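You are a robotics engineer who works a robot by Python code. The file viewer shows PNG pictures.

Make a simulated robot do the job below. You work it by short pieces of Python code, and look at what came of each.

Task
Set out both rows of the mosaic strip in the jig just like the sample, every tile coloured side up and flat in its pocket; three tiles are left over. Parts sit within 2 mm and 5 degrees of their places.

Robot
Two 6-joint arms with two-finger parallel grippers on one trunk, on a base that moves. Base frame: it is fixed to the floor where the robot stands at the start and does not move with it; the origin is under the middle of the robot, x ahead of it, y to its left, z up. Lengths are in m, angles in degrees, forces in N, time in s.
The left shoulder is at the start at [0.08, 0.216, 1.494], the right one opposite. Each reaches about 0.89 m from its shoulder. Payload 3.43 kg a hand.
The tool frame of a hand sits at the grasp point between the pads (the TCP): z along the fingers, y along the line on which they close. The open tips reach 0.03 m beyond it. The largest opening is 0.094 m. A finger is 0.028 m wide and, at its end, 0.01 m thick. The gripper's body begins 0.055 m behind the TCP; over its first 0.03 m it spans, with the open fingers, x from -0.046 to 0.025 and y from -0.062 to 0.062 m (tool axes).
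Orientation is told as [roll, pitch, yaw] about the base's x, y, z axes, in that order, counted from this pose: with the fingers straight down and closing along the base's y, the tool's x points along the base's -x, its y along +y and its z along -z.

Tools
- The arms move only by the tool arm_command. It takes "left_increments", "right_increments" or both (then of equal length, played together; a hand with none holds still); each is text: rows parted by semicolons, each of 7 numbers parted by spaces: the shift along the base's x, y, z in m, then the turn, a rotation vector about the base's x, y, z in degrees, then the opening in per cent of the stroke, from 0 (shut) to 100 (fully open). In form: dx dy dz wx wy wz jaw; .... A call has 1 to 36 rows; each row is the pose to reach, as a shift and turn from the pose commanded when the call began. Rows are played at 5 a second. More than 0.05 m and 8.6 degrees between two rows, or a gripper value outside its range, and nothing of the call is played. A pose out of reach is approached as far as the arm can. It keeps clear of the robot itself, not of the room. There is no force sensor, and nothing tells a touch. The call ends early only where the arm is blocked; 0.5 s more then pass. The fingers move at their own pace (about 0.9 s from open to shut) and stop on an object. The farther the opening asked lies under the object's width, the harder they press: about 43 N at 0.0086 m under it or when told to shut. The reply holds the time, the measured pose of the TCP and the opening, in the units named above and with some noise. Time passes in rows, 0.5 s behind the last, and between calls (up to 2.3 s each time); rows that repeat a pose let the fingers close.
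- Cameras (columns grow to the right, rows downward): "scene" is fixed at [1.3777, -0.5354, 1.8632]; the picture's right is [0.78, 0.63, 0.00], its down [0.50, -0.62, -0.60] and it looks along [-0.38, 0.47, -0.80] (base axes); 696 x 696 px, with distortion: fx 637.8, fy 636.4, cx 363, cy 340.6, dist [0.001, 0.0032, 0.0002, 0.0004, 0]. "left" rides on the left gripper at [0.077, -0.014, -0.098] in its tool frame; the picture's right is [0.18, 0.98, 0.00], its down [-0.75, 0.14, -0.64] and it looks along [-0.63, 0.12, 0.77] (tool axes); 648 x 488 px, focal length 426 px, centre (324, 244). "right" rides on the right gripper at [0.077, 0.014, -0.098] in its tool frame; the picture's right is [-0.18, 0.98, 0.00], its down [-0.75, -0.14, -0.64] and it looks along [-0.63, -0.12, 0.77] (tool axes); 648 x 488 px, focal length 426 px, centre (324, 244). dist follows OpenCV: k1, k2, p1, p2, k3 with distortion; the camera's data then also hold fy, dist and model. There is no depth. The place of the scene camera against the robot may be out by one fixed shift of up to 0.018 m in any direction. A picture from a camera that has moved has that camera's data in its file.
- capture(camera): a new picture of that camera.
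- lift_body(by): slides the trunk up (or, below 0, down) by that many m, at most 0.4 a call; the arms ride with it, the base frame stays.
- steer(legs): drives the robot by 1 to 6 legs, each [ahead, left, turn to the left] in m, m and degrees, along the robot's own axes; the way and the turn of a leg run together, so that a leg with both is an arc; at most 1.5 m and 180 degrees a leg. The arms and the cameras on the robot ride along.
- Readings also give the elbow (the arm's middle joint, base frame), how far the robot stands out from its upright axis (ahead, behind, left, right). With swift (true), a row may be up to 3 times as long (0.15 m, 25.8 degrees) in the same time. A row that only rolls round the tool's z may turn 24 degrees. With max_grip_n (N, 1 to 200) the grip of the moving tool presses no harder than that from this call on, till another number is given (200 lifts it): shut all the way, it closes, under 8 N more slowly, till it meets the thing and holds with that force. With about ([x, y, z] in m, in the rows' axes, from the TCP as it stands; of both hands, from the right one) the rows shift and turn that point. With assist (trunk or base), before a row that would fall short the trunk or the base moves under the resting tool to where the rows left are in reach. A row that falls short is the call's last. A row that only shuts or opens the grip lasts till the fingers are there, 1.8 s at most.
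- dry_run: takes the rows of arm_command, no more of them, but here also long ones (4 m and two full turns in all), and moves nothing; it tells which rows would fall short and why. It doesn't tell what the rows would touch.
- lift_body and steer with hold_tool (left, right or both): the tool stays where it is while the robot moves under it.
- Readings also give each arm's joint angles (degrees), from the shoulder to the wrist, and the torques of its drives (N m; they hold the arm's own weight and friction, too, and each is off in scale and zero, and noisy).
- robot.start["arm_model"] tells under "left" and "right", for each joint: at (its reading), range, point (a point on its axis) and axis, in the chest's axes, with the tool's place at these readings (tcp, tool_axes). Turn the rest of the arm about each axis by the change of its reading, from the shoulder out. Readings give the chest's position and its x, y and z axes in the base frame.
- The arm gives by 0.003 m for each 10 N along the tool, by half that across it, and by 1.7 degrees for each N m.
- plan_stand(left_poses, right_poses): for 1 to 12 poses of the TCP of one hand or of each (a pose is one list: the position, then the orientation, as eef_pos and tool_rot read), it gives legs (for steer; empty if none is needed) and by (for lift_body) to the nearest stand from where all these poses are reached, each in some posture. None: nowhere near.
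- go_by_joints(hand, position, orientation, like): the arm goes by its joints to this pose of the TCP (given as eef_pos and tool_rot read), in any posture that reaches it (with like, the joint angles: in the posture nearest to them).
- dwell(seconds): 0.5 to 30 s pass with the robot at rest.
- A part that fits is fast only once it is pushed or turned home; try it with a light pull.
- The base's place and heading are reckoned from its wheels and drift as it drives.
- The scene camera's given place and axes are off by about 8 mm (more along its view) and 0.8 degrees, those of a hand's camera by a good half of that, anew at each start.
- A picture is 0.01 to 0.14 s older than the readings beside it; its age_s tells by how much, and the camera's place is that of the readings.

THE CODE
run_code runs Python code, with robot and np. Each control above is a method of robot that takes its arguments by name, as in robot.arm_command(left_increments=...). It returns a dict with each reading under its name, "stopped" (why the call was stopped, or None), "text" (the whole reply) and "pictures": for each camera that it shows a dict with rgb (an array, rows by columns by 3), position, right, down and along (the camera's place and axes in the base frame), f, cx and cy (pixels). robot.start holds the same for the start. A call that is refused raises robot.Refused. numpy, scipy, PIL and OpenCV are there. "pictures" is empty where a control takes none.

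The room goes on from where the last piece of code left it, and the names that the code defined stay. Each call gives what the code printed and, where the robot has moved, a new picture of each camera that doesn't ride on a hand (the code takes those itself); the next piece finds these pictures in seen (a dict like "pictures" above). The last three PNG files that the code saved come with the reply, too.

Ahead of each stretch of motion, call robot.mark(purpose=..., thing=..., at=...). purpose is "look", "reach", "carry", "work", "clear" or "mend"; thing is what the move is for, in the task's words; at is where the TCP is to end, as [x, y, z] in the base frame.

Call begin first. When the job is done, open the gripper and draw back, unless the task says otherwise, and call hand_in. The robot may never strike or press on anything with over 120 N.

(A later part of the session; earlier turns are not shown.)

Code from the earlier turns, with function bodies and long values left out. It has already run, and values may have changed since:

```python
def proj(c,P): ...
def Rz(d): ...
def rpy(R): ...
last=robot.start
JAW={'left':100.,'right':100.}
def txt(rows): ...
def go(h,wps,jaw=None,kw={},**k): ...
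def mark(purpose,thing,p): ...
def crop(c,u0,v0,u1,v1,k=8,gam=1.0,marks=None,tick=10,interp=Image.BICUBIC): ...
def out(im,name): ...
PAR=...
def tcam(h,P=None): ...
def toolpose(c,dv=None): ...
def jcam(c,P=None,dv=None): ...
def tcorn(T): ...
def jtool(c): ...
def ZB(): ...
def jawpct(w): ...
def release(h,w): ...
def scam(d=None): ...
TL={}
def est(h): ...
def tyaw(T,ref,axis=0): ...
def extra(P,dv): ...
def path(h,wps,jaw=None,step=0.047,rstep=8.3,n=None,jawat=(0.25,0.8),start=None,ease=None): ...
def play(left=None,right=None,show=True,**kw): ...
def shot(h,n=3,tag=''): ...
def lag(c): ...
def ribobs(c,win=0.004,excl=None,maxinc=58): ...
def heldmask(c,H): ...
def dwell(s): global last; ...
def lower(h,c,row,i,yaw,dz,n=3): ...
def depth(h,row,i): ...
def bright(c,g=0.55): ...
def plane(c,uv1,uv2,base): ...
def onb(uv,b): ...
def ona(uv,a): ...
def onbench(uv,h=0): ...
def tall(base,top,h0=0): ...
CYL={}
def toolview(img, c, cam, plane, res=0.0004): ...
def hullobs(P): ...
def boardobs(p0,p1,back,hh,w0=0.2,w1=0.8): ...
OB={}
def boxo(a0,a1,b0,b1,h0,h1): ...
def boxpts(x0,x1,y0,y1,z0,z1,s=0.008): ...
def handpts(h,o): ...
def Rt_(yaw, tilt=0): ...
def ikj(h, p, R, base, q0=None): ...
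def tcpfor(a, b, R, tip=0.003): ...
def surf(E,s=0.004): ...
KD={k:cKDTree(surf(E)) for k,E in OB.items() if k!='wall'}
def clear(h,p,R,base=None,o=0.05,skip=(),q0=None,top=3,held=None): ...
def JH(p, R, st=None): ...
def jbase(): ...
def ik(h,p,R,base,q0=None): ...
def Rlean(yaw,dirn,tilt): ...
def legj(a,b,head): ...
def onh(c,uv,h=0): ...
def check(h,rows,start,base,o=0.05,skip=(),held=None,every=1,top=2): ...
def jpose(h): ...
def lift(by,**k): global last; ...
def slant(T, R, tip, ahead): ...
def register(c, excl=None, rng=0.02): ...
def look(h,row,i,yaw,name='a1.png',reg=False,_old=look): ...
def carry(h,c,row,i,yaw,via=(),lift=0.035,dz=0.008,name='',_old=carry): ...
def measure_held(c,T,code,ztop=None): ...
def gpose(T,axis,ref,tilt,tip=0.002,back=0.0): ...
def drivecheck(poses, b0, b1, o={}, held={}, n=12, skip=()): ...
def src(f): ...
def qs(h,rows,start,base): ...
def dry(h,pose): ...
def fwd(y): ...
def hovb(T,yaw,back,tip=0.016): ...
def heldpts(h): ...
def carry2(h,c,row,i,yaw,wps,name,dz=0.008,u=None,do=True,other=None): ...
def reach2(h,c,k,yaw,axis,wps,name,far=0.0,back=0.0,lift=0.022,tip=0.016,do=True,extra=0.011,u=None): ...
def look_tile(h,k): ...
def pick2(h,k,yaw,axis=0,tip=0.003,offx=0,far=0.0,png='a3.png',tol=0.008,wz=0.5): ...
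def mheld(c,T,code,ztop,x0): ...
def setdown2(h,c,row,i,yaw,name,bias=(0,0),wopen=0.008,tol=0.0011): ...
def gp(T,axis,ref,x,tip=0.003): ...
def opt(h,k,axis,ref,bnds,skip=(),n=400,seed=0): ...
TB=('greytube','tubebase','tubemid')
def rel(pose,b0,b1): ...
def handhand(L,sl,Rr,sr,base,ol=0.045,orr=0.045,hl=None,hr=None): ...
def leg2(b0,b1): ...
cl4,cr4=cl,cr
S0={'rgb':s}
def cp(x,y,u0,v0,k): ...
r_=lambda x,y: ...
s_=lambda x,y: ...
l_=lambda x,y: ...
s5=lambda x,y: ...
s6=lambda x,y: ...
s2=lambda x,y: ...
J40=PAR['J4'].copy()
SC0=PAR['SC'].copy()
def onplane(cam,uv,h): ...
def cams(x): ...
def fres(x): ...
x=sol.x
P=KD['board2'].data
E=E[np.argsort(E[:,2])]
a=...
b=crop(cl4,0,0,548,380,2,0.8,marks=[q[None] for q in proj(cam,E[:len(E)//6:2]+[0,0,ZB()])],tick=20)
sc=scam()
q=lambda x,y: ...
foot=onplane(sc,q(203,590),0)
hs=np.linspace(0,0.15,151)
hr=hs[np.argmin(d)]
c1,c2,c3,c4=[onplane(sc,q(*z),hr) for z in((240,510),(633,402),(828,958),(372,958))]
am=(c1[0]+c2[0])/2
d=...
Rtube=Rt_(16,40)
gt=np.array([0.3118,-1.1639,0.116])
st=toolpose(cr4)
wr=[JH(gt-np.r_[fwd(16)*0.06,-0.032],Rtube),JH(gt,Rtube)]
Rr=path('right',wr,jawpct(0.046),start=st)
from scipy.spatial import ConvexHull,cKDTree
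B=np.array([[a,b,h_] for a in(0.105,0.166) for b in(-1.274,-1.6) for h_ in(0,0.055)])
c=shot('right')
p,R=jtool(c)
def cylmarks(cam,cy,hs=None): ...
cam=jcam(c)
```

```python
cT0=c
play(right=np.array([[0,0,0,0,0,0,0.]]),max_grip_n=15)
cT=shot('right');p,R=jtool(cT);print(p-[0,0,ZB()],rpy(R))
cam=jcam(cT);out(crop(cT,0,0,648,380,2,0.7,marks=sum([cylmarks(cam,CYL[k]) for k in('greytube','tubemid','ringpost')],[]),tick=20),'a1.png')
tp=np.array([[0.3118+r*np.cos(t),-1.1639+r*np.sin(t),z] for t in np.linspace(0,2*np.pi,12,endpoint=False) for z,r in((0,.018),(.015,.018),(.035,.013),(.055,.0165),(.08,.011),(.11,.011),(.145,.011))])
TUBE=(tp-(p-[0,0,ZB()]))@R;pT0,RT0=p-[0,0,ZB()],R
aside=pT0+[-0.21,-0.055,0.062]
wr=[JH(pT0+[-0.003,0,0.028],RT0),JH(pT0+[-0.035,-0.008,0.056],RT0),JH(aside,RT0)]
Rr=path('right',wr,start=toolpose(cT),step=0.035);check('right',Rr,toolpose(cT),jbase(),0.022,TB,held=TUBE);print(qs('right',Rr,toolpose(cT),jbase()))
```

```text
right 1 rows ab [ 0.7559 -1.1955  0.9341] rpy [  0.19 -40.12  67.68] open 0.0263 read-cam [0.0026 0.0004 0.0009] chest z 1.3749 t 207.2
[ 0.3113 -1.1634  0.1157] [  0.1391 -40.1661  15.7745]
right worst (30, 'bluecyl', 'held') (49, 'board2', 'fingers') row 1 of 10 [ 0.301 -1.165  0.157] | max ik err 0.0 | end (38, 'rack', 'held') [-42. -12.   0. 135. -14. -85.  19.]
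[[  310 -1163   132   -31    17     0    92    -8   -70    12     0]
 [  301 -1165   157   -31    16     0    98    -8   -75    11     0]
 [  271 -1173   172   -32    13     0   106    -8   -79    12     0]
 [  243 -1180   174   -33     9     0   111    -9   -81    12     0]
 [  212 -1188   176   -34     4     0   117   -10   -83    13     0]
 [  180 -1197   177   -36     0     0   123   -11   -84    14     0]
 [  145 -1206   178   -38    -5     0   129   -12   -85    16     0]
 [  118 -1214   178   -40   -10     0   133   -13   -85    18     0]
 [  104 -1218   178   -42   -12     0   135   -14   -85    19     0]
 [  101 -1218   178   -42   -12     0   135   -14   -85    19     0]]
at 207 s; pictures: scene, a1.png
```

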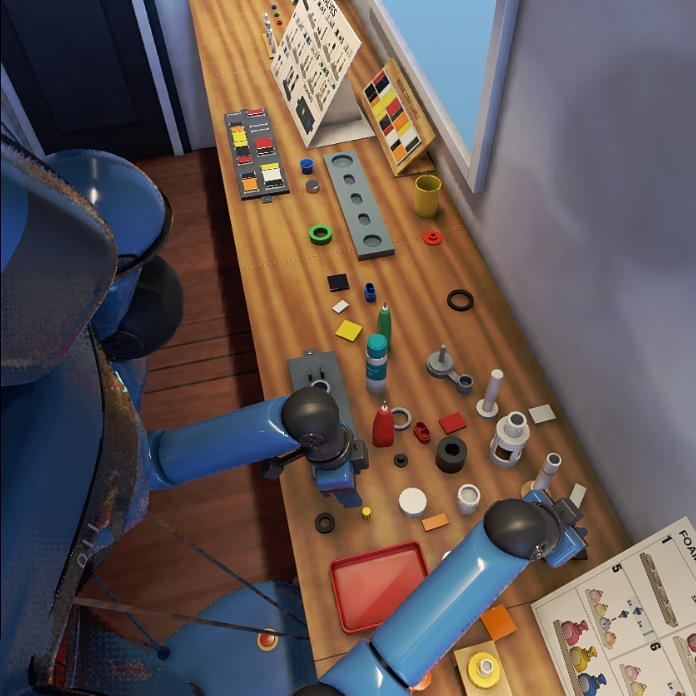

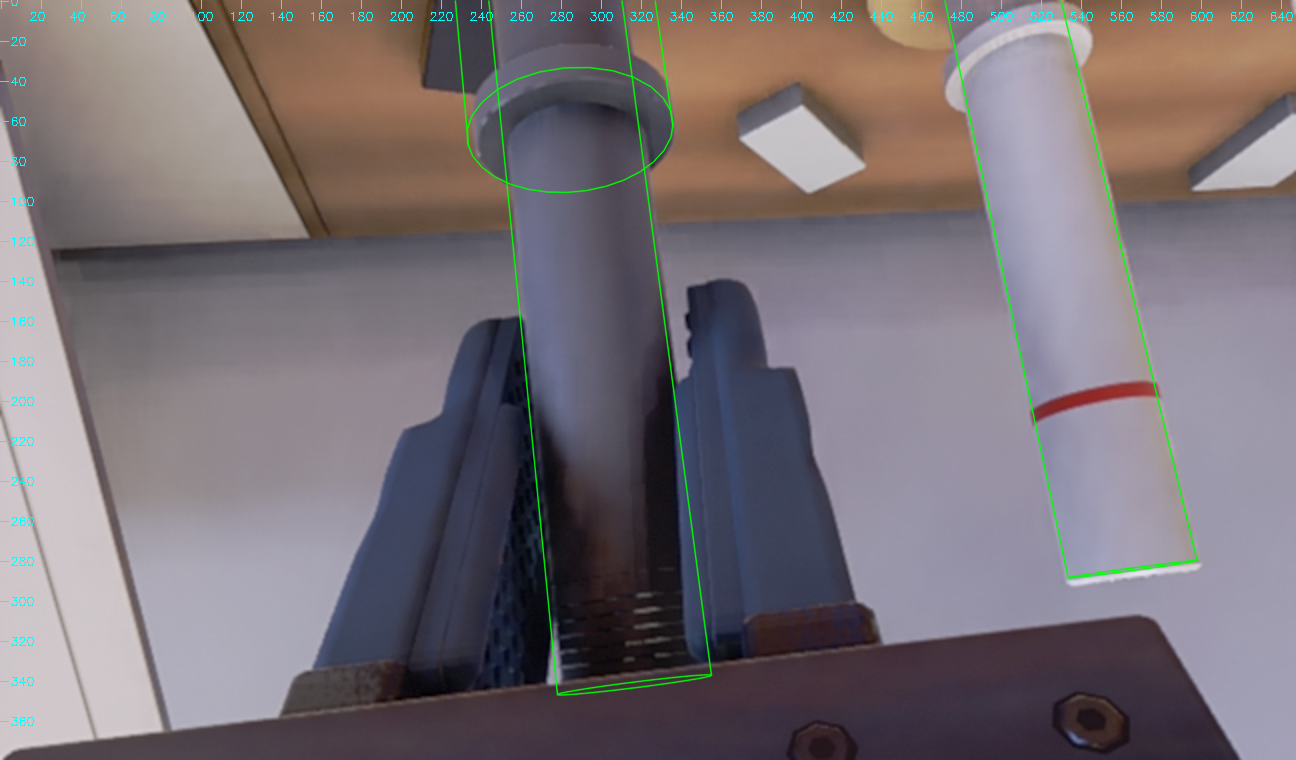

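```python
print(robot.capture(camera='right').get('right_opening'))
mark('carry','grey tube in the way of the black tile',JH(aside,RT0)[0])
go('right',[JH(pT0+[-0.004,-0.001,0.03],RT0)],start=toolpose(cT),n=3)
c=shot('right');p,R=jtool(c);print(p-[0,0,ZB()],rpy(R))
out(np.vstack([crop(cT,100,0,548,380,2,0.7,tick=20),crop(c,100,0,548,380,2,0.7,tick=20)]),'a1.png')
```

```text
None
right 3 rows ab [ 0.7522 -1.1974  0.9663] rpy [  0.05 -40.16  67.64] open 0.022 read-cam [0.0019 0.0007 0.0017] chest z 1.3751 t 208.7
[ 0.3076 -1.1649  0.1483] [ -0.0065 -40.2057  15.7323]
at 209 s; pictures: scene, a1.png
```

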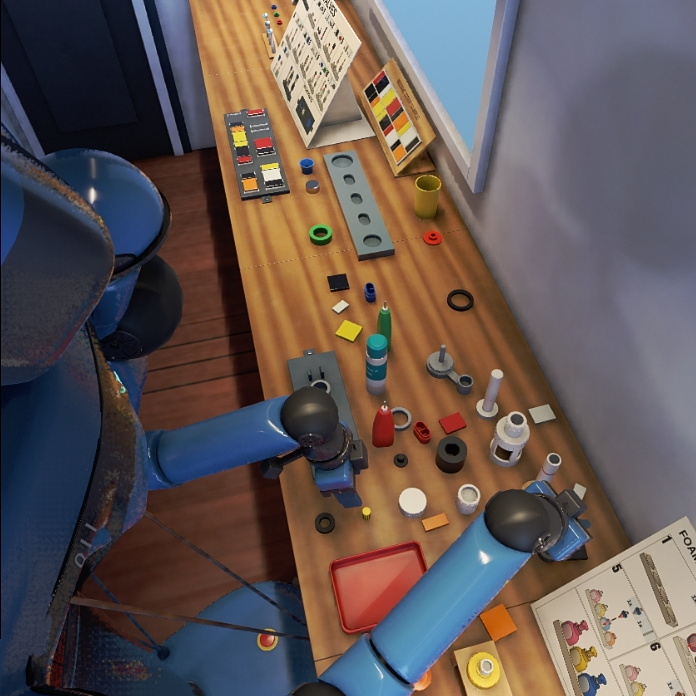

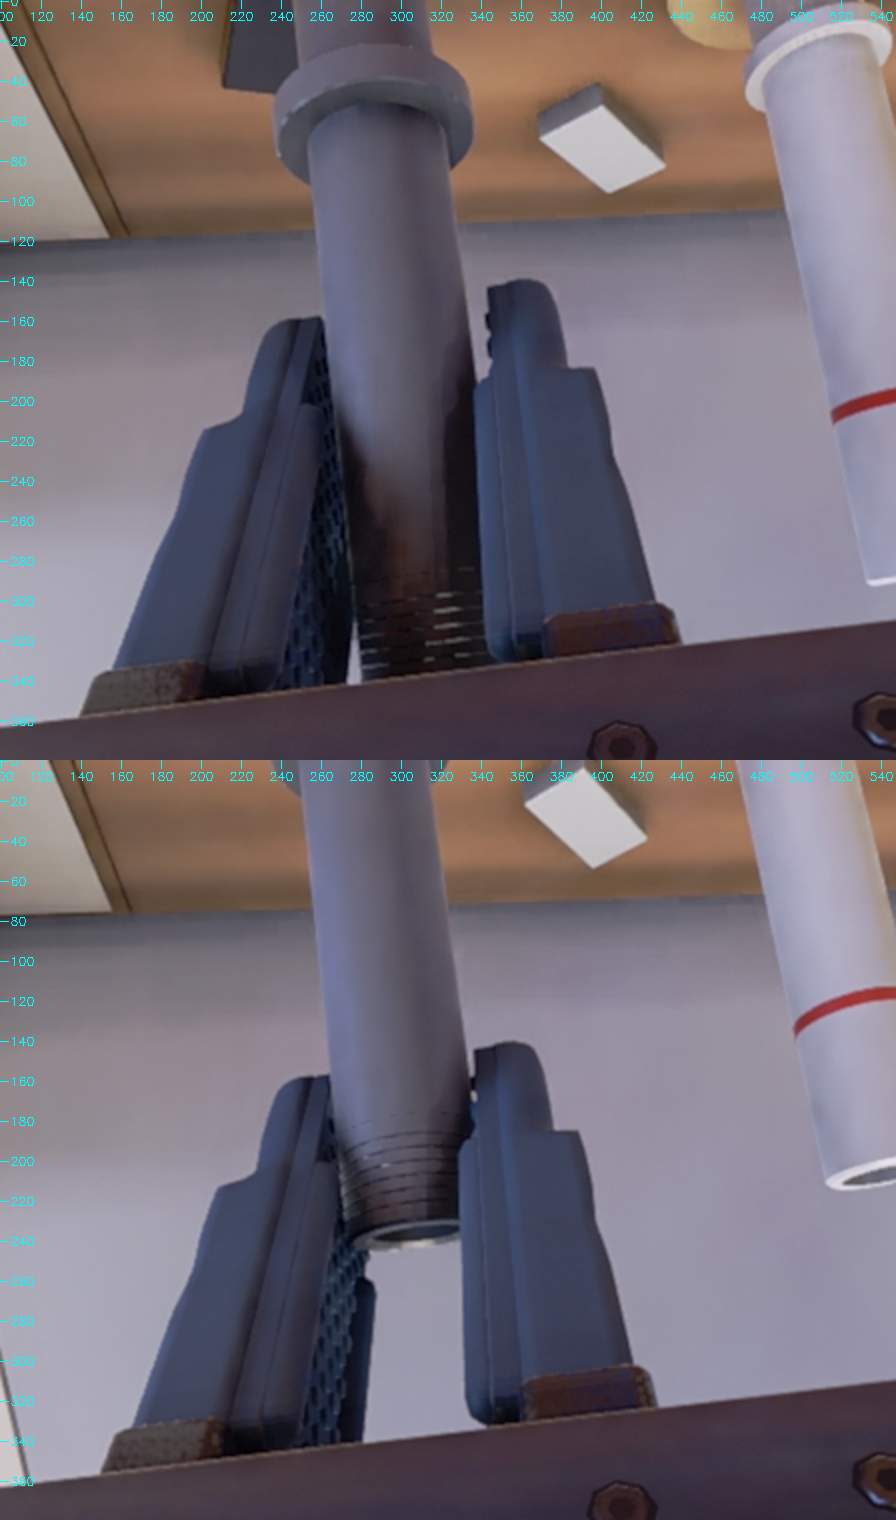

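```python
cT2=c
cam=jcam(c);out(crop(c,100,0,648,300,3,0.7,marks=sum([cylmarks(cam,CYL[k]) for k in('greytube','tubemid','ringpost')],[]),tick=20),'a1.png')
print(last['right_joint torques'],last['right_opening'])
for cc in(cT0,cT,cT2): print({k:v for k,v in cc.items() if k in('pt','open','opening','torq')})
print(cT0.keys())
```

```text
[1.27, 16.29, -0.96, 8.07, -0.59, 1.06, -0.09] 0.022
{'pt': array([ 1.4117, -0.1132,  0.9342])}
{'pt': array([ 1.4112, -0.1132,  0.9346])}
{'pt': array([ 1.4102, -0.1171,  0.9672])}
dict_keys(['position', 'right', 'down', 'along', 'f', 'cx', 'cy', 'age_s', 'rgb', 'hand', 'tag', 'read', 'Rt', 'pt', 'id', 'stand', 'dv', 'pt0', 'cmd'])
at 209 s; pictures: a1.png
```

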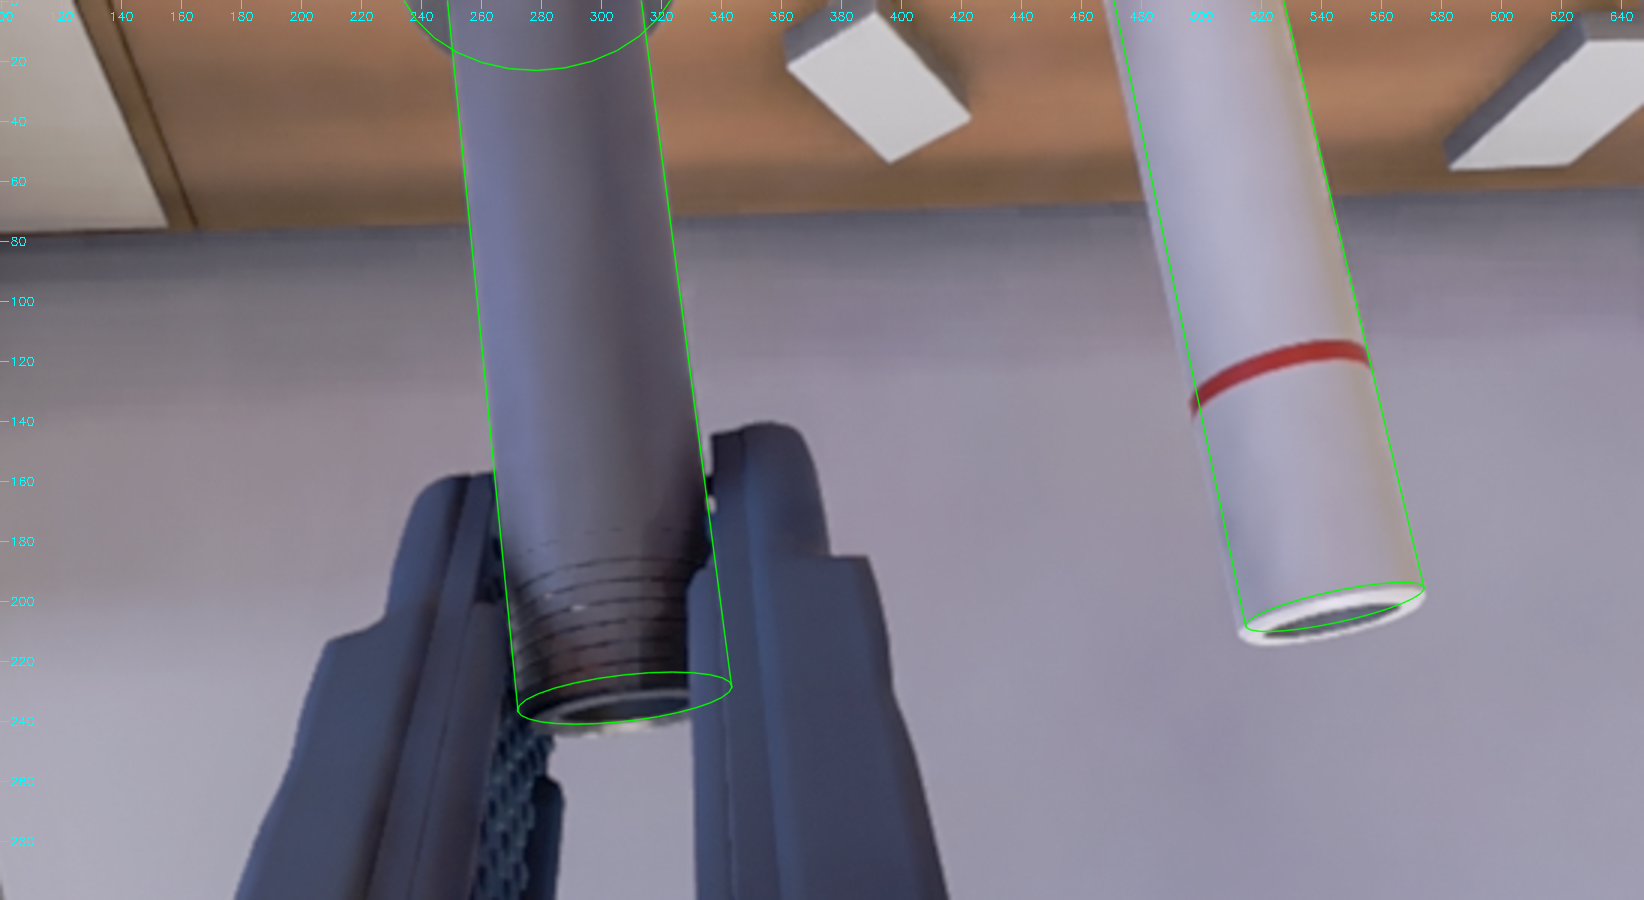

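```python
for k in('greytube','tubemid','tubebase','ringpost','ringbase','valve','valvebody','whitepost','postbase'): CYL.pop(k,None)
CONE={'tube':(0.3118,-1.1639,[(0,.0178),(.015,.0178),(.059,.016),(.1465,.011)]),'ringpost':(0.3318,-1.068,[(0,.026),(.005,.026),(.138,.0107)]),
 'valve':(0.312,-0.9774,[(0,.0285),(.0815,.0275),(.1172,.0148)]),'whitepost':(0.3113,-0.8886,[(0,.02),(.011,.02),(.1245,.0098)])}
def conedist(P,cn):
    a,b,pr=cn;q=np.c_[np.hypot(P[:,0]-a,P[:,1]-b),P[:,2]];V=np.array([(r,h_) for h_,r in pr]+[(0,pr[-1][0])]);d=np.full(len(P),9.);ins=np.ones(len(P),bool)
    for v0,v1 in zip(V[:-1],V[1:]):
        e=v1-v0;t=np.clip((q-v0)@e/(e@e),0,1);d=np.minimum(d,np.linalg.norm(q-v0-t[:,None]*e,axis=1));ins&=((q-v0)@np.array([e[1],-e[0]]))<0
    return np.where(ins,-d,d)
def tiledist(P,T):
    q=(P[:,:2]-T[:2])@Rz(np.degrees(T[2]))[:2,:2];d=np.c_[np.abs(q[:,0])-T[4]/2,np.abs(q[:,1])-T[5]/2,P[:,2]-0.0074]
    return np.linalg.norm(np.maximum(d,0),axis=1)+np.minimum(d.max(1),0)
LOOSE=[19,20]
E=OB['wall'].copy();E[np.abs(E[:,3]-0.446)<1e-6,3]=0.448;OB['wall']=E
if '_clear0' not in globals(): _clear0=clear
def clear(h,p,R,base=None,o=0.05,skip=(),q0=None,top=3,held=None):
    res,q,e=_clear0(h,p,R,base,o,skip,q0,top,held)
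    P,r,N=handpts(h,o)
    if held is not None: P=np.r_[P,held];r=np.r_[r,np.zeros(len(held))];N=N+['held']*len(held)
    P=np.array(p)+P@R.T
    if base is not None:
        _,_,J=ikj(h,p,R,base,q);t=np.linspace(0,1,20)[:,None];P=np.r_[P,J[5]+(J[3]-J[5])*t];r=np.r_[r,[.046]*20];N=N+['forearm']*20
    for k,cn in CONE.items():
        if k in skip: continue
        d=conedist(P,cn)-r;i=d.argmin();res.append((round(d[i]*1e3),k,N[i]))
    for k in LOOSE:
        if k in skip: continue
        d=tiledist(P,TL[k])-r;i=d.argmin();res.append((round(d[i]*1e3),'tile%d'%k,N[i]))
    res.sort();return res[:top],q,e
def gopen(T,axis,x): return T[4+axis]+0.008+2e-3*abs(x[3])+(0.028+2e-3*abs(x[2]))*abs(np.sin(np.radians(x[0])))
def opt(h,k,axis,ref,bnds,skip=(),n=400,seed=0,it=400):
    T=TL[k];rng=np.random.default_rng(seed);lo,hi=np.array(bnds,float).T
    def f(x):
        x=np.clip(x,lo,hi);p,R=gp(T,axis,ref,x);o=gopen(T,axis,x)
        res,_,_=clear(h,p,R,None,o,tuple(skip)+(k,),top=5)
        if o>0.094: res=[(-99,'open','')]+res
        return res
    sc=lambda x:-(lambda r:r[0][0]+0.15*r[1][0]+0.05*r[2][0])(f(x))+0.06*abs(x[0])+0.03*abs(x[3])+0.01*abs(x[1])
    X=lo+(hi-lo)*rng.random((n,4));S=np.array([sc(x) for x in X]);x=X[S.argmin()];s=S.min()
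    for i in range(it):
        y=np.clip(x+(hi-lo)*rng.normal(size=4)*0.06,lo,hi);t=sc(y)
        if t<=s: x,s=y,t
    print(h,k,'axis',axis,'ref',ref,'dpsi,tilt,back,dy',x.round(1),'open',round(gopen(T,axis,x)*1e3),f(x));return x
for h in('left','right'):
    opt(h,19,0,-45,[(-15,15),(-5,35),(-4,12),(-22,22)])
    opt(h,19,1,45,[(-20,20),(-5,45),(-12,22),(-25,25)])
    opt(h,20,1,-12,[(-15,15),(-15,5),(-22,0),(-26,26)],skip=(19,))
    opt(h,20,1,-12,[(-15,15),(-15,5),(-22,0),(-26,26)])
    opt(h,18,1,2,[(-10,10),(0,30),(0,8),(-10,10)])
```

```text
left 19 axis 0 ref -45 dpsi,tilt,back,dy [ 2.6  2.3 11.2  4.1] open 60 [(7, 'ringpost', 'body'), (7, 'wall', 'body'), (22, 'valve', 'cam'), (41, 'tile20', 'fingers'), (54, 'tube', 'fingers')]
left 19 axis 1 ref 45 dpsi,tilt,back,dy [12.2 19.7  4.3 -6.1] open 47 [(9, 'ringpost', 'fingers'), (10, 'wall', 'fingers'), (18, 'board2', 'cam'), (19, 'tube', 'ring'), (52, 'tile20', 'fingers')]
left 20 axis 1 ref -12 dpsi,tilt,back,dy [-15.    2.2  -9.8  21.1] open 94 [(5, 'tube', 'body'), (31, 'board2', 'fingers'), (31, 'ringpost', 'body'), (34, 'wall', 'box'), (85, 'bluecyl', 'fingers')]
left 20 axis 1 ref -12 dpsi,tilt,back,dy [ 15.   -3.3 -13.7 -15.8] open 85 [(10, 'board2', 'wrist'), (12, 'tube', 'cam'), (26, 'tile19', 'fingers'), (29, 'wall', 'wrist'), (38, 'ringpost', 'fingers')]
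left 18 axis 1 ref 2 dpsi,tilt,back,dy [-3.9 14.5  7.2  4.8] open 52 [(15, 'valve', 'cam'), (16, 'whitepost', 'cam'), (25, 'wall', 'box'), (69, 'blackcyl', 'cam'), (85, 'pinside', 'body')]
right 19 axis 0 ref -45 dpsi,tilt,back,dy [ 0.3 -1.   9.6 -9.9] open 69 [(11, 'wall', 'body'), (12, 'ringpost', 'body'), (24, 'valve', 'cam'), (26, 'tile20', 'fingers'), (35, 'tube', 'fingers')]
right 19 axis 1 ref 45 dpsi,tilt,back,dy [-19.1   7.1  -9.7  13.8] open 70 [(8, 'ringpost', 'cam'), (9, 'wall', 'box'), (30, 'tube', 'cam'), (45, 'valve', 'fingers'), (51, 'tile20', 'fingers')]
right 20 axis 1 ref -12 dpsi,tilt,back,dy [-13.5  -3.9 -12.4  20.4] open 93 [(17, 'tube', 'cam'), (19, 'ringpost', 'cam'), (22, 'wall', 'box'), (29, 'board2', 'wrist'), (86, 'wedge2', 'fingers')]
right 20 axis 1 ref -12 dpsi,tilt,back,dy [-15.   -4.2 -10.8  12.2] open 77 [(11, 'tube', 'bracket'), (12, 'tile19', 'fingers'), (22, 'board2', 'wrist'), (26, 'ringpost', 'cam'), (26, 'wall', 'wrist')]
right 18 axis 1 ref 2 dpsi,tilt,back,dy [ 4.  16.4  4.1 -5.7] open 53 [(15, 'valve', 'cam'), (15, 'whitepost', 'cam'), (23, 'wall', 'box'), (66, 'blackcyl', 'cam'), (72, 'ringpost', 'body')]
at 209 s; pictures: none, as the robot has not moved
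```

```python
ims=[robot.capture(camera='scene')['pictures']['scene']['rgb'].astype(float) for _ in range(8)]
S1={'rgb':np.mean(ims,0).astype(np.uint8)}
def boxedges(x0,x1,y0,y1,z0,z1):
    V=np.array([[x,y,z] for x in(x0,x1) for y in(y0,y1) for z in(z0,z1)]);return [V[[i,j]] for i in range(8) for j in range(i+1,8) if bin(i^j).count('1')==1]
def handmarks(h,c,o,cam):
    p,R=jtool(c);M=[]
    for b in((-.025,.025,-.048,.048,-.105,-.055),(-.046,-.025,-.016,.016,-.093,-.055),(-.014,.014,o/2,o/2+.011,.008,.03),(-.014,.014,-o/2-.011,-o/2,.008,.03)):
        M+=[proj(cam,p+e@R.T) for e in boxedges(*b)]
    P,r,N=handpts(h,o);t=np.linspace(0,2*np.pi,24)
    for q,rr in zip(P[r>0],r[r>0]):
        q=p+R@q;u=proj(cam,q);z=(q-cam['position'])@cam['along'];M.append(u+np.c_[np.cos(t),np.sin(t)]*rr*cam['f']/z)
    return M
cl=shot('left')
a=crop(S1,255,385,385,515,7,0.6,marks=handmarks('left',cl,0.0424,scam()),tick=0);a0=crop(S1,255,385,385,515,7,0.6,tick=0)
b=crop(S1,475,460,605,590,7,0.6,marks=handmarks('right',cT2,0.022,scam()),tick=0);b0=crop(S1,475,460,605,590,7,0.6,tick=0)
out(np.vstack([np.hstack([a,a0]),np.hstack([b,b0])]),'a1.png')
```

```text
at 209 s; pictures: a1.png
```

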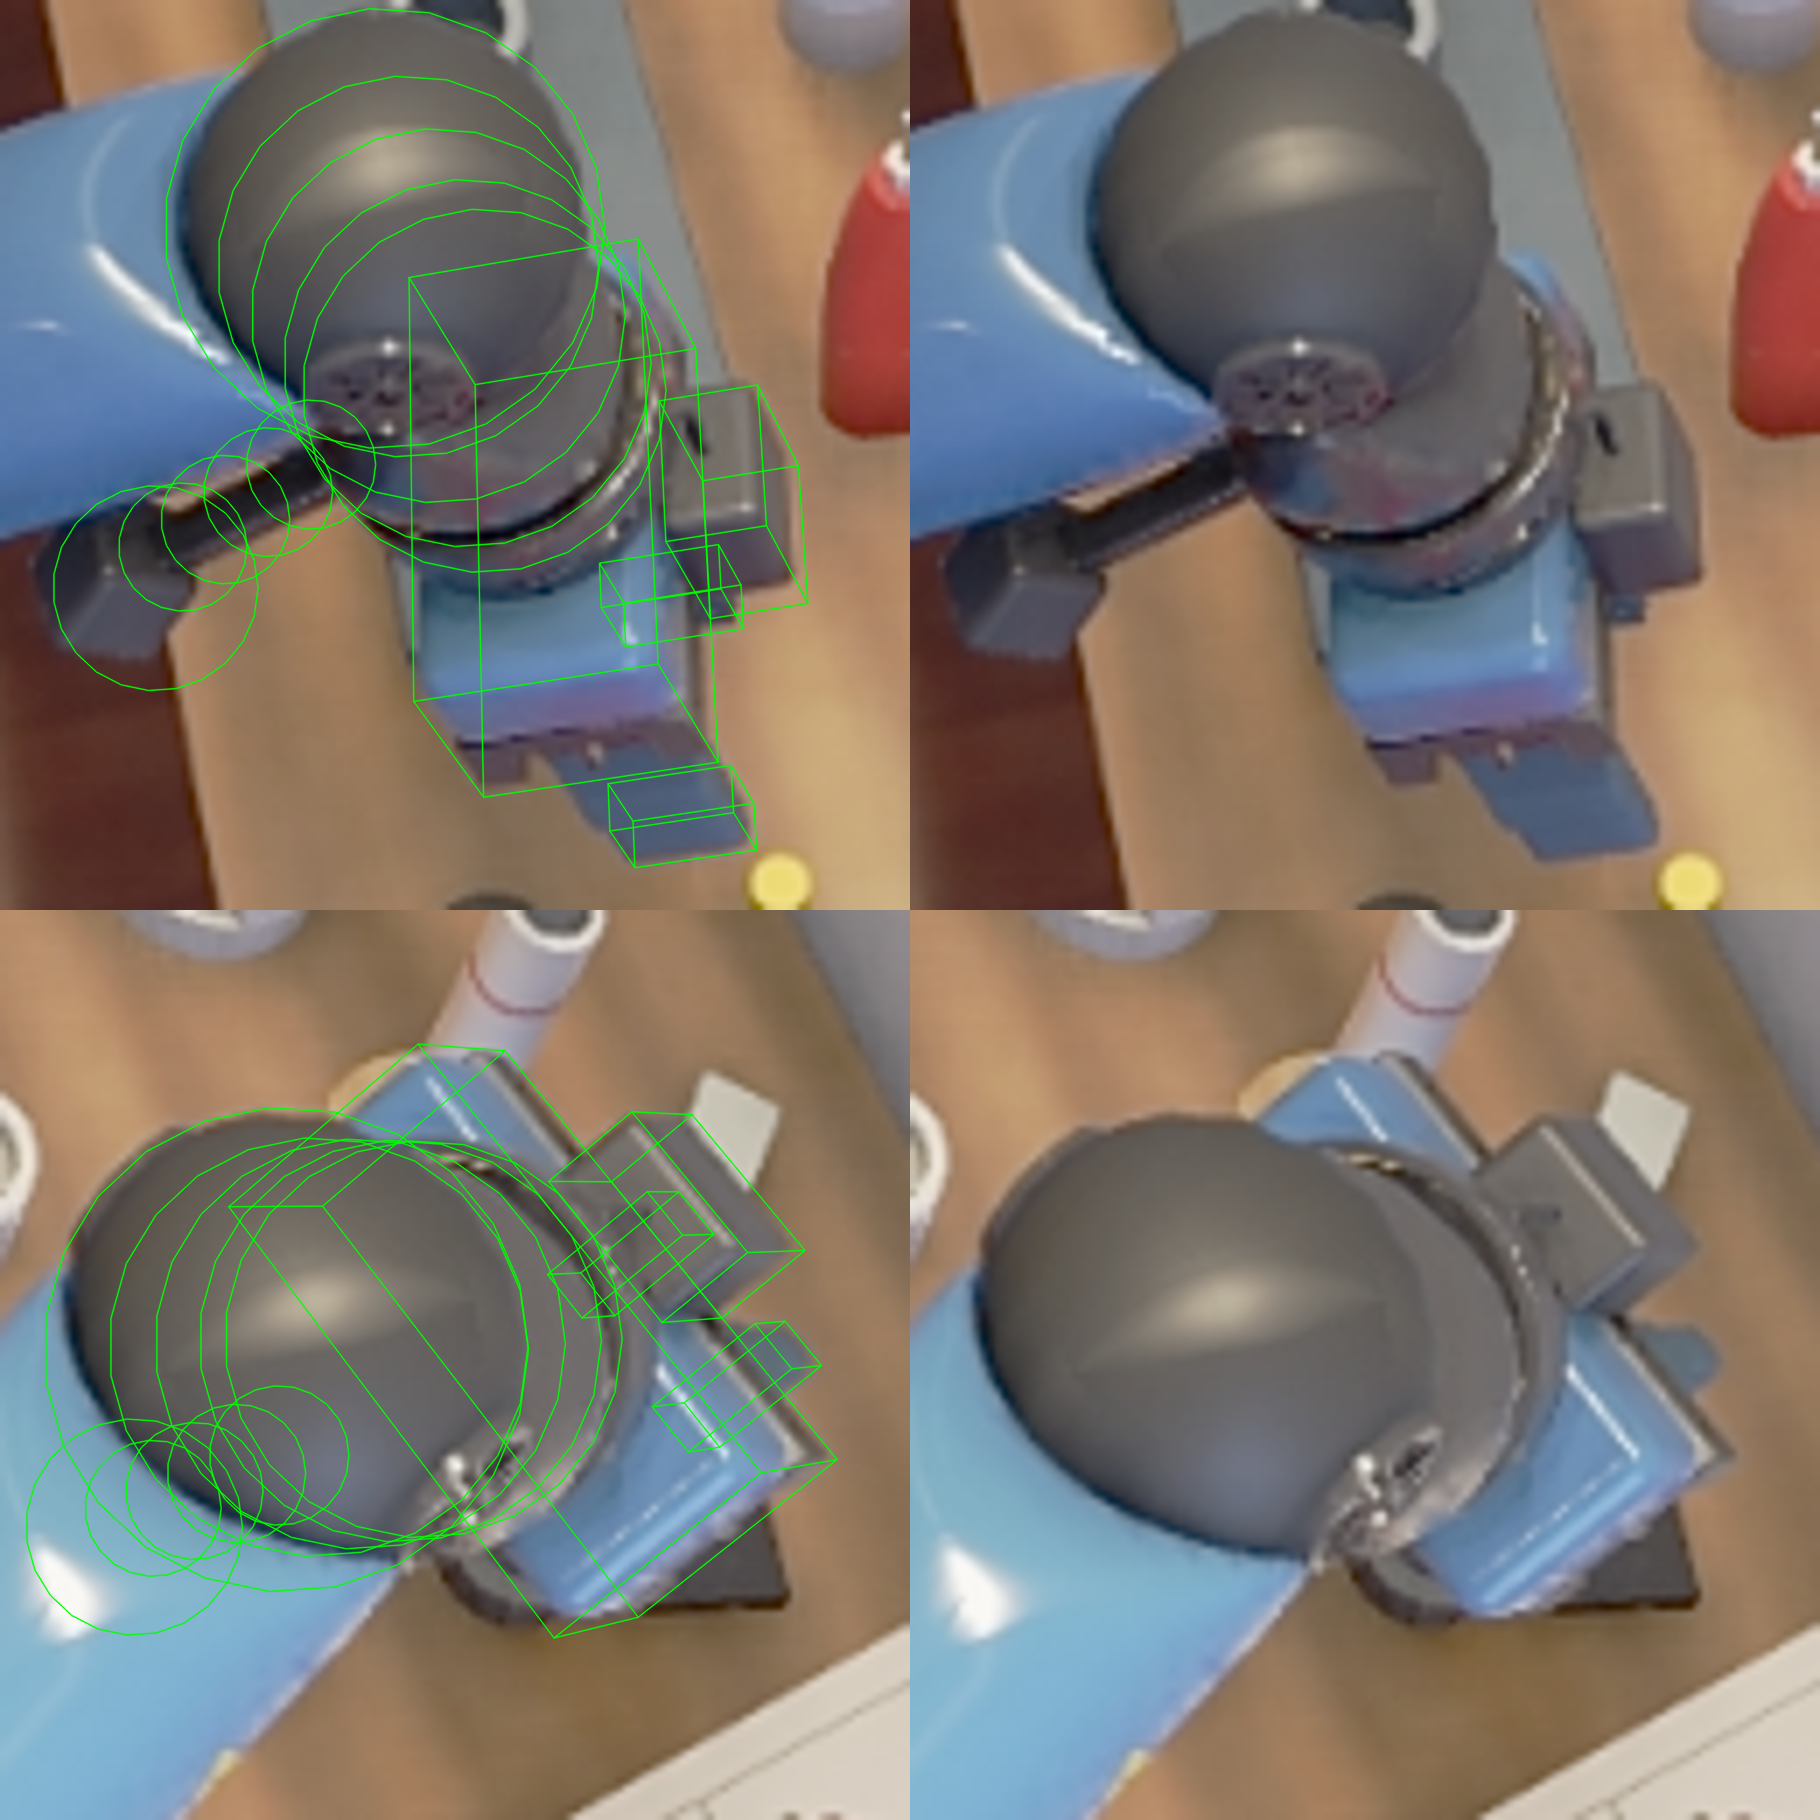

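```python
import functools
def camboxpts(h):
    t,R=tcam(h);return t+boxpts(-.0135,.0135,-.0135,.0135,-.024,.001)@R.T
@functools.lru_cache(maxsize=4000)
def _hp(h,omm):
    o=omm*1e-3;s=-1 if h=='left' else 1;t=np.linspace(0,2*np.pi,40,endpoint=False)
    parts={'body':boxpts(-.025,.025,-.048,.048,-.105,-.055),'box':boxpts(-.046,-.025,-.016,.016,-.093,-.055),
     'fingers':np.r_[boxpts(-.014,.014,o/2,o/2+.011,.008,.03),boxpts(-.014,.014,-o/2-.011,-o/2,.008,.03),boxpts(-.015,.015,o/2,o/2+.017,-.055,.008),boxpts(-.015,.015,-o/2-.017,-o/2,-.055,.008)],
     'cam':camboxpts(h),'ring':np.concatenate([np.c_[r*np.cos(t),r*np.sin(t),0*t+z] for r,z in((.03,-.106),(.0365,-.113),(.0365,-.122),(.0365,-.135))])}
    P=np.concatenate(list(parts.values()));N=sum([[k]*len(v) for k,v in parts.items()],[]);r=np.zeros(len(P))
    S=[([x,s*.014*(x-.02)/.06,-.128+(x-.035)*.22],.009,'bracket') for x in np.arange(.035,.081,.005)]+[([0,0,z],.036,'ring') for z in(-.15,-.17,-.19)]+[([0,0,-.205],.041,'wrist')]
    return np.r_[P,[x[0] for x in S]],np.r_[r,[x[1] for x in S]],N+[x[2] for x in S]
def handpts(h,o): return _hp(h,int(round(o*1e3)))
p,R=jtool(cl);P,r,N=handpts('left',0.042);m=np.array([n in('cam','ring') for n in N])&(r==0)
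mk=[proj(scam(),p+(tcam('left')[0]+e@tcam('left')[1].T)@R.T) for e in boxedges(-.0135,.0135,-.0135,.0135,-.024,.001)]+handmarks('left',cl,0.042,scam())[48:]
t=np.linspace(0,2*np.pi,40);mk+=[proj(scam(),p+np.c_[.0365*np.cos(t),.0365*np.sin(t),0*t+z]@R.T) for z in(-.113,-.135)]
out(crop(S1,255,385,385,515,8,0.6,marks=mk,tick=0),'a1.png')
opt('left',19,1,45,[(-20,20),(-5,45),(-12,22),(-25,25)])
opt('left',19,1,45,[(-6,6),(-5,45),(-12,22),(-25,25)])
opt('left',19,0,-45,[(-15,15),(-5,35),(-4,12),(-22,22)])
opt('right',19,0,-45,[(-15,15),(-5,35),(-4,12),(-22,22)])
opt('right',19,0,-45,[(0,0),(0,0),(-4,11),(-22,22)],n=100)
opt('right',20,1,-12,[(-15,15),(-15,5),(-22,0),(-26,26)],skip=(19,))
opt('right',20,1,-12,[(-8,8),(-15,5),(-22,0),(-26,26)],skip=(19,))
opt('right',20,1,-12,[(-15,15),(0,0),(-22,0),(-26,26)],skip=(19,))
opt('left',18,1,2,[(-10,10),(0,30),(0,8),(-10,10)])
opt('left',18,1,2,[(0,0),(0,30),(0,8),(-10,10)])
```

```text
left 19 axis 1 ref 45 dpsi,tilt,back,dy [ 8.8 19.9  5.3 -7.7] open 48 [(9, 'ringpost', 'fingers'), (10, 'wall', 'fingers'), (15, 'tube', 'ring'), (20, 'board2', 'cam'), (49, 'tile20', 'fingers')]
left 19 axis 1 ref 45 dpsi,tilt,back,dy [ 5.9 11.5 20.9 -9.6] open 53 [(7, 'ringpost', 'fingers'), (14, 'board2', 'cam'), (14, 'tube', 'cam'), (14, 'wall', 'body'), (36, 'tile20', 'fingers')]
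left 19 axis 0 ref -45 dpsi,tilt,back,dy [ 4.5  4.3 10.  -6.6] open 66 [(6, 'ringpost', 'body'), (17, 'wall', 'body'), (29, 'tile20', 'fingers'), (29, 'valve', 'cam'), (39, 'tube', 'fingers')]
right 19 axis 0 ref -45 dpsi,tilt,back,dy [ -0.3  -0.7   7.1 -15.9] open 81 [(14, 'ringpost', 'body'), (14, 'wall', 'body'), (15, 'tile20', 'fingers'), (24, 'tube', 'fingers'), (30, 'valve', 'cam')]
right 19 axis 0 ref -45 dpsi,tilt,back,dy [  0.    0.    7.1 -14.2] open 78 [(13, 'ringpost', 'body'), (14, 'wall', 'body'), (18, 'tile20', 'fingers'), (27, 'tube', 'fingers'), (28, 'valve', 'cam')]
right 20 axis 1 ref -12 dpsi,tilt,back,dy [ -5.4  -3.8 -14.8  22.2] open 89 [(20, 'tube', 'bracket'), (21, 'wall', 'box'), (26, 'ringpost', 'cam'), (35, 'board2', 'wrist'), (91, 'wedge2', 'fingers')]
right 20 axis 1 ref -12 dpsi,tilt,back,dy [ -3.1  -2.5 -17.   25.6] open 94 [(21, 'tube', 'body'), (21, 'wall', 'box'), (24, 'ringpost', 'fingers'), (40, 'board2', 'fingers'), (93, 'wedge2', 'fingers')]
right 20 axis 1 ref -12 dpsi,tilt,back,dy [ -1.9   0.  -20.8  26. ] open 94 [(19, 'tube', 'ring'), (23, 'wall', 'box'), (26, 'ringpost', 'fingers'), (41, 'board2', 'fingers'), (94, 'wedge2', 'fingers')]
left 18 axis 1 ref 2 dpsi,tilt,back,dy [-5.7 13.3  6.3  0.7] open 45 [(16, 'valve', 'cam'), (16, 'whitepost', 'cam'), (21, 'wall', 'box'), (75, 'blackcyl', 'cam'), (85, 'ringpost', 'body')]
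left 18 axis 1 ref 2 dpsi,tilt,back,dy [ 0.  14.6  7.7  9.6] open 59 [(14, 'valve', 'cam'), (18, 'whitepost', 'ring'), (26, 'wall', 'box'), (71, 'blackcyl', 'cam'), (79, 'pinside', 'fingers')]
at 209 s; pictures: a1.png
```

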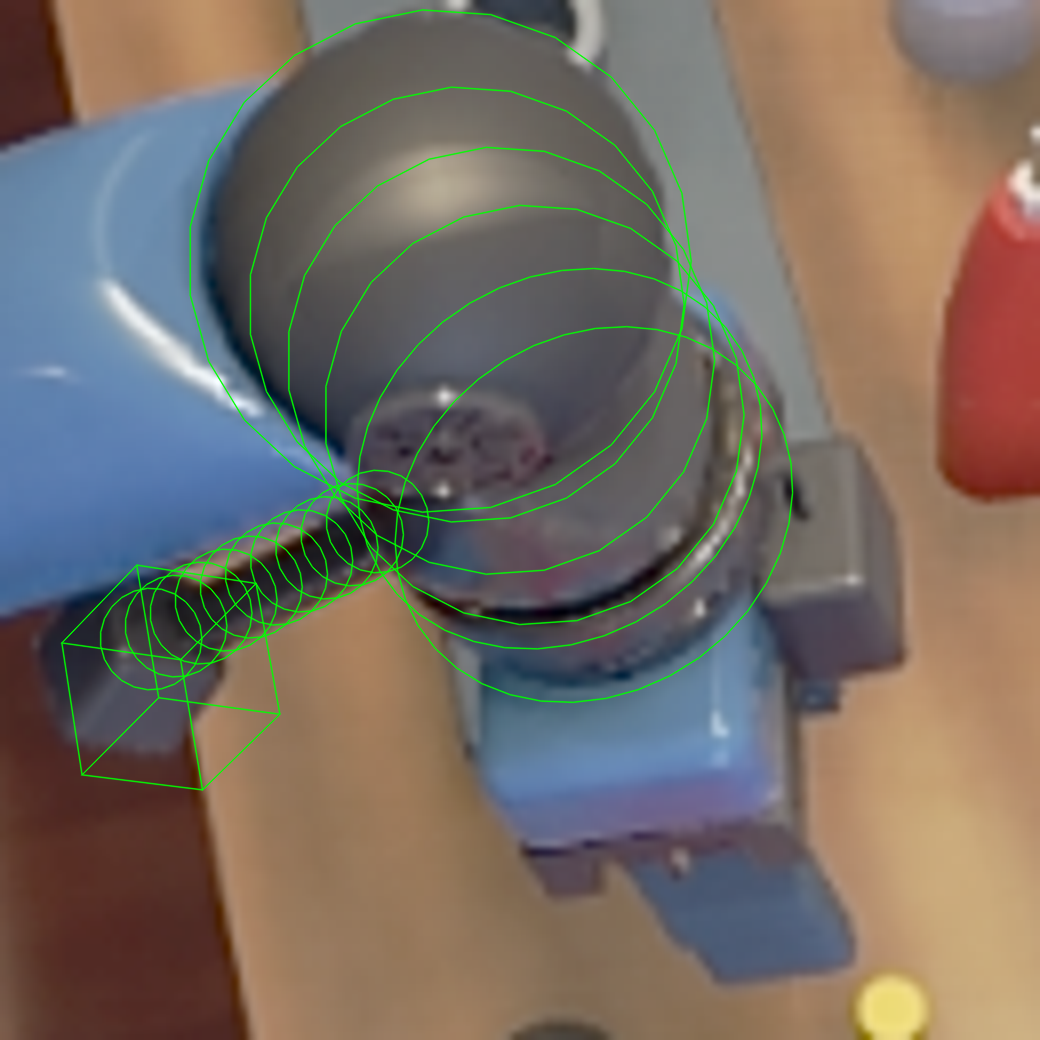

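```python
def camboxpts(h):
    t,R=tcam(h);return t+boxpts(-.0125,.0125,-.0125,.0125,-.031,-.002)@R.T
_hp.cache_clear()
for dp in(8,15,22): opt('left',20,1,-12,[(-dp,dp),(-15,8),(-22,0),(-26,26)],n=500)
opt('right',20,1,-12,[(-12,12),(-15,8),(-22,0),(-26,26)],n=500)
opt('right',19,0,-45,[(0,0),(0,0),(-4,11),(-22,22)],n=100)
opt('left',18,1,2,[(-8,8),(0,30),(0,8),(-10,10)])
opt('right',18,1,2,[(-8,8),(0,30),(0,8),(-10,10)])
```

```text
left 20 axis 1 ref -12 dpsi,tilt,back,dy [ 3.  -4.9  0.   4.2] open 49 [(6, 'tube', 'ring'), (21, 'board2', 'body'), (30, 'tile19', 'fingers'), (34, 'ringpost', 'body'), (36, 'wall', 'wrist')]
left 20 axis 1 ref -12 dpsi,tilt,back,dy [ 15.   -3.5 -14.8 -13.6] open 81 [(11, 'board2', 'body'), (12, 'tube', 'cam'), (26, 'tile19', 'fingers'), (27, 'wall', 'wrist'), (38, 'ringpost', 'fingers')]
left 20 axis 1 ref -12 dpsi,tilt,back,dy [ 22.   -3.3 -14.6 -12.7] open 86 [(16, 'board2', 'wrist'), (16, 'tube', 'cam'), (24, 'tile19', 'fingers'), (26, 'wall', 'box'), (34, 'ringpost', 'fingers')]
right 20 axis 1 ref -12 dpsi,tilt,back,dy [-12.   -6.6  -6.8  10.4] open 69 [(16, 'tube', 'bracket'), (17, 'tile19', 'fingers'), (19, 'board2', 'wrist'), (22, 'wall', 'wrist'), (31, 'ringpost', 'cam')]
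right 19 axis 0 ref -45 dpsi,tilt,back,dy [  0.    0.    5.4 -16. ] open 81 [(14, 'ringpost', 'ring'), (14, 'tile20', 'fingers'), (14, 'wall', 'body'), (23, 'tube', 'fingers'), (30, 'valve', 'cam')]
left 18 axis 1 ref 2 dpsi,tilt,back,dy [-5.3 11.   7.9  1. ] open 45 [(18, 'valve', 'cam'), (19, 'wall', 'box'), (19, 'whitepost', 'cam'), (80, 'blackcyl', 'cam'), (85, 'ringpost', 'body')]
right 18 axis 1 ref 2 dpsi,tilt,back,dy [  3.9  16.7   1.4 -10. ] open 62 [(19, 'whitepost', 'cam'), (20, 'wall', 'box'), (22, 'valve', 'body'), (69, 'ringpost', 'body'), (71, 'blackcyl', 'cam')]
at 209 s; pictures: none, as the robot has not moved
```

```python
jb=jbase();pr,Rr_=jtool(cT2);pr=pr-[0,0,ZB()]
waitR=((0.135,-1.415,0.265),Rt_(-25,30))
wr=[JH(pr+[-0.035,-0.01,0.035],Rr_),JH((0.19,-1.27,0.245),Rt_(2,36)),JH(*waitR)]
y23=tyaw(TL[23],10,1)
wl=[JH((0.07,-1.12,0.105),Rt_(-3,7)),JH((0.178,-1.218,0.066),Rt_(9)),hovb(TL[23],y23,-0.002)]
Rr=path('right',wr,start=toolpose(cT2));Rr[:,6]=jawpct(0.042)
L=path('left',wl,jawpct(0.0525));L=np.r_[np.tile([0,0,0,0,0,0,JAW['left']],(4,1)),L]
check('right',Rr,toolpose(cT2),jb,0.042);check('left',L,est('left'),jb,0.045)
handhand(L,est('left'),Rr,toolpose(cT2),jb)
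print(qs('right',Rr,toolpose(cT2),jb));print(qs('left',L,est('left'),jb)[3:])
p,R=gp(TL[23],1,10,(0,0,-2,0));print(clear('left',p,R,jb,0.0525))
n=max(len(L),len(Rr));pad=lambda X:np.r_[X,np.repeat(X[-1:],n-len(X),0)]
print(robot.dry_run(left_increments=txt(pad(L)),right_increments=txt(pad(Rr)))['text'])
C2=(-0.29,-0.99,14,jb[3])
p,R=gp(TL[19],0,-45,(0,0,6.5,-14));print(clear('right',p,R,C2,0.078),clear('right',p+[0,0,0.155],R,C2,0.078))
print(rel(waitR,jb,C2)[0]);drivecheck({'right':waitR},jb,C2)
```

```text
right worst (7, 'tube', 'fingers') (42, 'board2', 'fingers') row 0 of 10 [ 0.292 -1.167  0.164] | max ik err 0.0105 | end (132, 'nozzle1', 'fingers') [ -11.    1.    0.  144.  -18. -115.   21.]
left worst (13, 'rack', 'fingers') (29, 'ybottle', 'fingers') row 10 of 13 [ 0.186 -1.231  0.058] | max ik err 0.0 | end (18, 'rack', 'fingers') [ -31.   19.    0.   82.    0. -101.   45.]
hand to hand [162, 156, 158, 173, 171, 146, 128, 125, 123, 110, 100, 94, 92]
[[  292 -1167   164   -31    16     0   100    -8   -76    11     0]
 [  267 -1180   189   -32    13     0   109    -9   -83    12     0]
 [  239 -1208   214   -31    11     0   117   -11   -91    14     0]
 [  211 -1242   234   -30     8     0   126   -12   -99    15     0]
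 [  185 -1277   247   -28     6     0   132   -14  -105    16     0]
 [  165 -1315   255   -25     5     0   137   -16  -111    19     0]
 [  149 -1359   262   -19     4     0   141   -18  -115    20     1]
 [  140 -1394   265   -14     2     0   143   -18  -115    20     8]
 [  136 -1411   265   -12     1     0   144   -18  -115    21    10]
 [  135 -1415   265   -11     1     0   144   -18  -115    21    11]]
[[   17 -1014   115    -7   -28     0   142     0  -101    -1     0]
 [   25 -1035   115   -13   -25     0   140    -1  -104     6     0]
 [   41 -1073   112   -21   -18     0   136    -3  -108    17     0]
 [   64 -1113   106   -27   -10     0   129    -4  -111    25     0]
 [   96 -1147    99   -29    -3     0   120    -3  -112    31     0]
 [  133 -1176    87   -29     5     0   109    -2  -111    35     0]
 [  167 -1206    73   -29    12     0    97     0  -108    40     0]
 [  186 -1231    58   -30    17     0    87     0  -104    43     0]
 [  193 -1243    48   -31    19     0    83     0  -102    44     0]
 [  194 -1246    46   -31    19     0    82     0  -101    45     0]]
([(18, 'rack', 'fingers'), (25, 'ybottle', 'body'), (28, 'nozzle0', 'cam')], array([-31.,  19.,   0.,  80.,   0., -99.,  45.]), np.float64(0.0))
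right hand would fall short: row 8, 9, 10, 11, 12, 13 (row 8: joint 5 at its end (1 is at the shoulder); short by 0.025 m and 4.0 degrees; the last pose is in reach with the trunk moved by 0.05 m; with assist the robot looks for a place from which the rows are in reach)
([(4, 'tile19', 'fingers'), (13, 'ringpost', 'ring'), (13, 'wall', 'body')], array([  5.,  34.,   0.,  56.,  -0., -90.,  54.]), np.float64(0.0)) ([(13, 'wall', 'body'), (40, 'ringpost', 'fingers'), (41, 'tube', 'fingers')], array([   5.,   37.,    0.,   78.,   -0., -115.,   54.]), np.float64(0.0015))
[ 0.1805 -1.0821  0.265 ]
right ((132, 'nozzle1', 'fingers'), np.float64(0.0), array([ 0.135, -1.415,  0.265]), array([-0.286, -1.186]), np.float64(0.0105)) end (133, 'rack', 'elbow') [ 0.181 -1.082  0.265] max base a -0.281
at 209 s; pictures: scene
```

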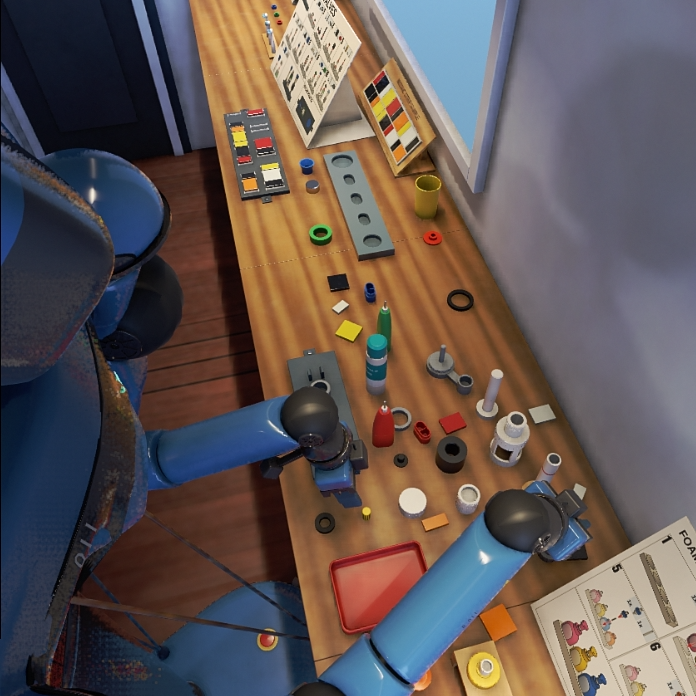

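```python
waitR=((0.145,-1.415,0.25),Rt_(-12,40))
wr=[JH(pr+[-0.033,-0.009,0.035],Rr_),JH((0.20,-1.265,0.235),Rt_(5,40)),JH(*waitR)]
wl=[JH((0.08,-1.115,0.103),Rt_(-3,7)),JH((0.189,-1.213,0.067),Rt_(9)),hovb(TL[23],y23,-0.002)]
mark('mend','grey tube that does not lift',JH(*waitR)[0])
release('right',0.042)
c=shot('right');st=toolpose(c);print(jtool(c)[0]-[0,0,ZB()])
Rr=path('right',wr,start=st)
L=path('left',wl,jawpct(0.0525));L=np.r_[np.tile([0,0,0,0,0,0,JAW['left']],(3,1)),L]
m1=check('right',Rr,st,jb,0.042);m2=check('left',L,est('left'),jb,0.045);m3=handhand(L,est('left'),Rr,st,jb)
assert m1>=6 and m2>=16 and m3>=70
mark('reach','orange tile',hovb(TL[23],y23,-0.002,0.003)[0])
play(L,Rr)
c,T=look_tile('left',23)
```

```text
right 1 rows ab [ 0.753  -1.1996  0.9654] rpy [  0.19 -40.13  67.54] open 0.0418 read-cam [0.0008 0.0011 0.    ] chest z 1.3766 t 209.4
[ 0.3082 -1.1665  0.1466]
right worst (8, 'tube', 'fingers') (42, 'board2', 'fingers') row 0 of 10 [ 0.294 -1.167  0.163] | max ik err 0.0 | end (118, 'nozzle2', 'fingers') [  -8.   -6.    0.  145.  -11. -100.   11.]
left worst (18, 'rack', 'fingers') (30, 'ybottle', 'fingers') row 11 of 13 [ 0.194 -1.243  0.048] | max ik err 0.0 | end (18, 'rack', 'fingers') [ -31.   19.    0.   82.    0. -101.   45.]
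hand to hand [163, 156, 160, 156, 145, 133, 129, 133, 130, 119, 105, 92, 89]
left 13 rows ab [ 0.6386 -1.2773  0.8649] rpy [ 0.06 -0.07 61.68] open 0.0528 read-cam [-0.0009 -0.0014 -0.0012] chest z 1.3766 t 212.5
right 13 rows ab [ 0.5876 -1.4427  1.0669] rpy [  0.01 -39.66  40.13] open 0.0418 read-cam [ 0.0011 -0.0004  0.0006] chest z 1.3766 t 212.5
tile a 192.7 b -1246.4 th 9.92 ztop rms 0.88 14 | z free: dz 2.0 0.22 | size [41.95 42.22] 0.09 | tool [  194.  -1246.7    29.9] [ 0.  -0.1  9.7]
at 212 s; pictures: scene, a1.png
```

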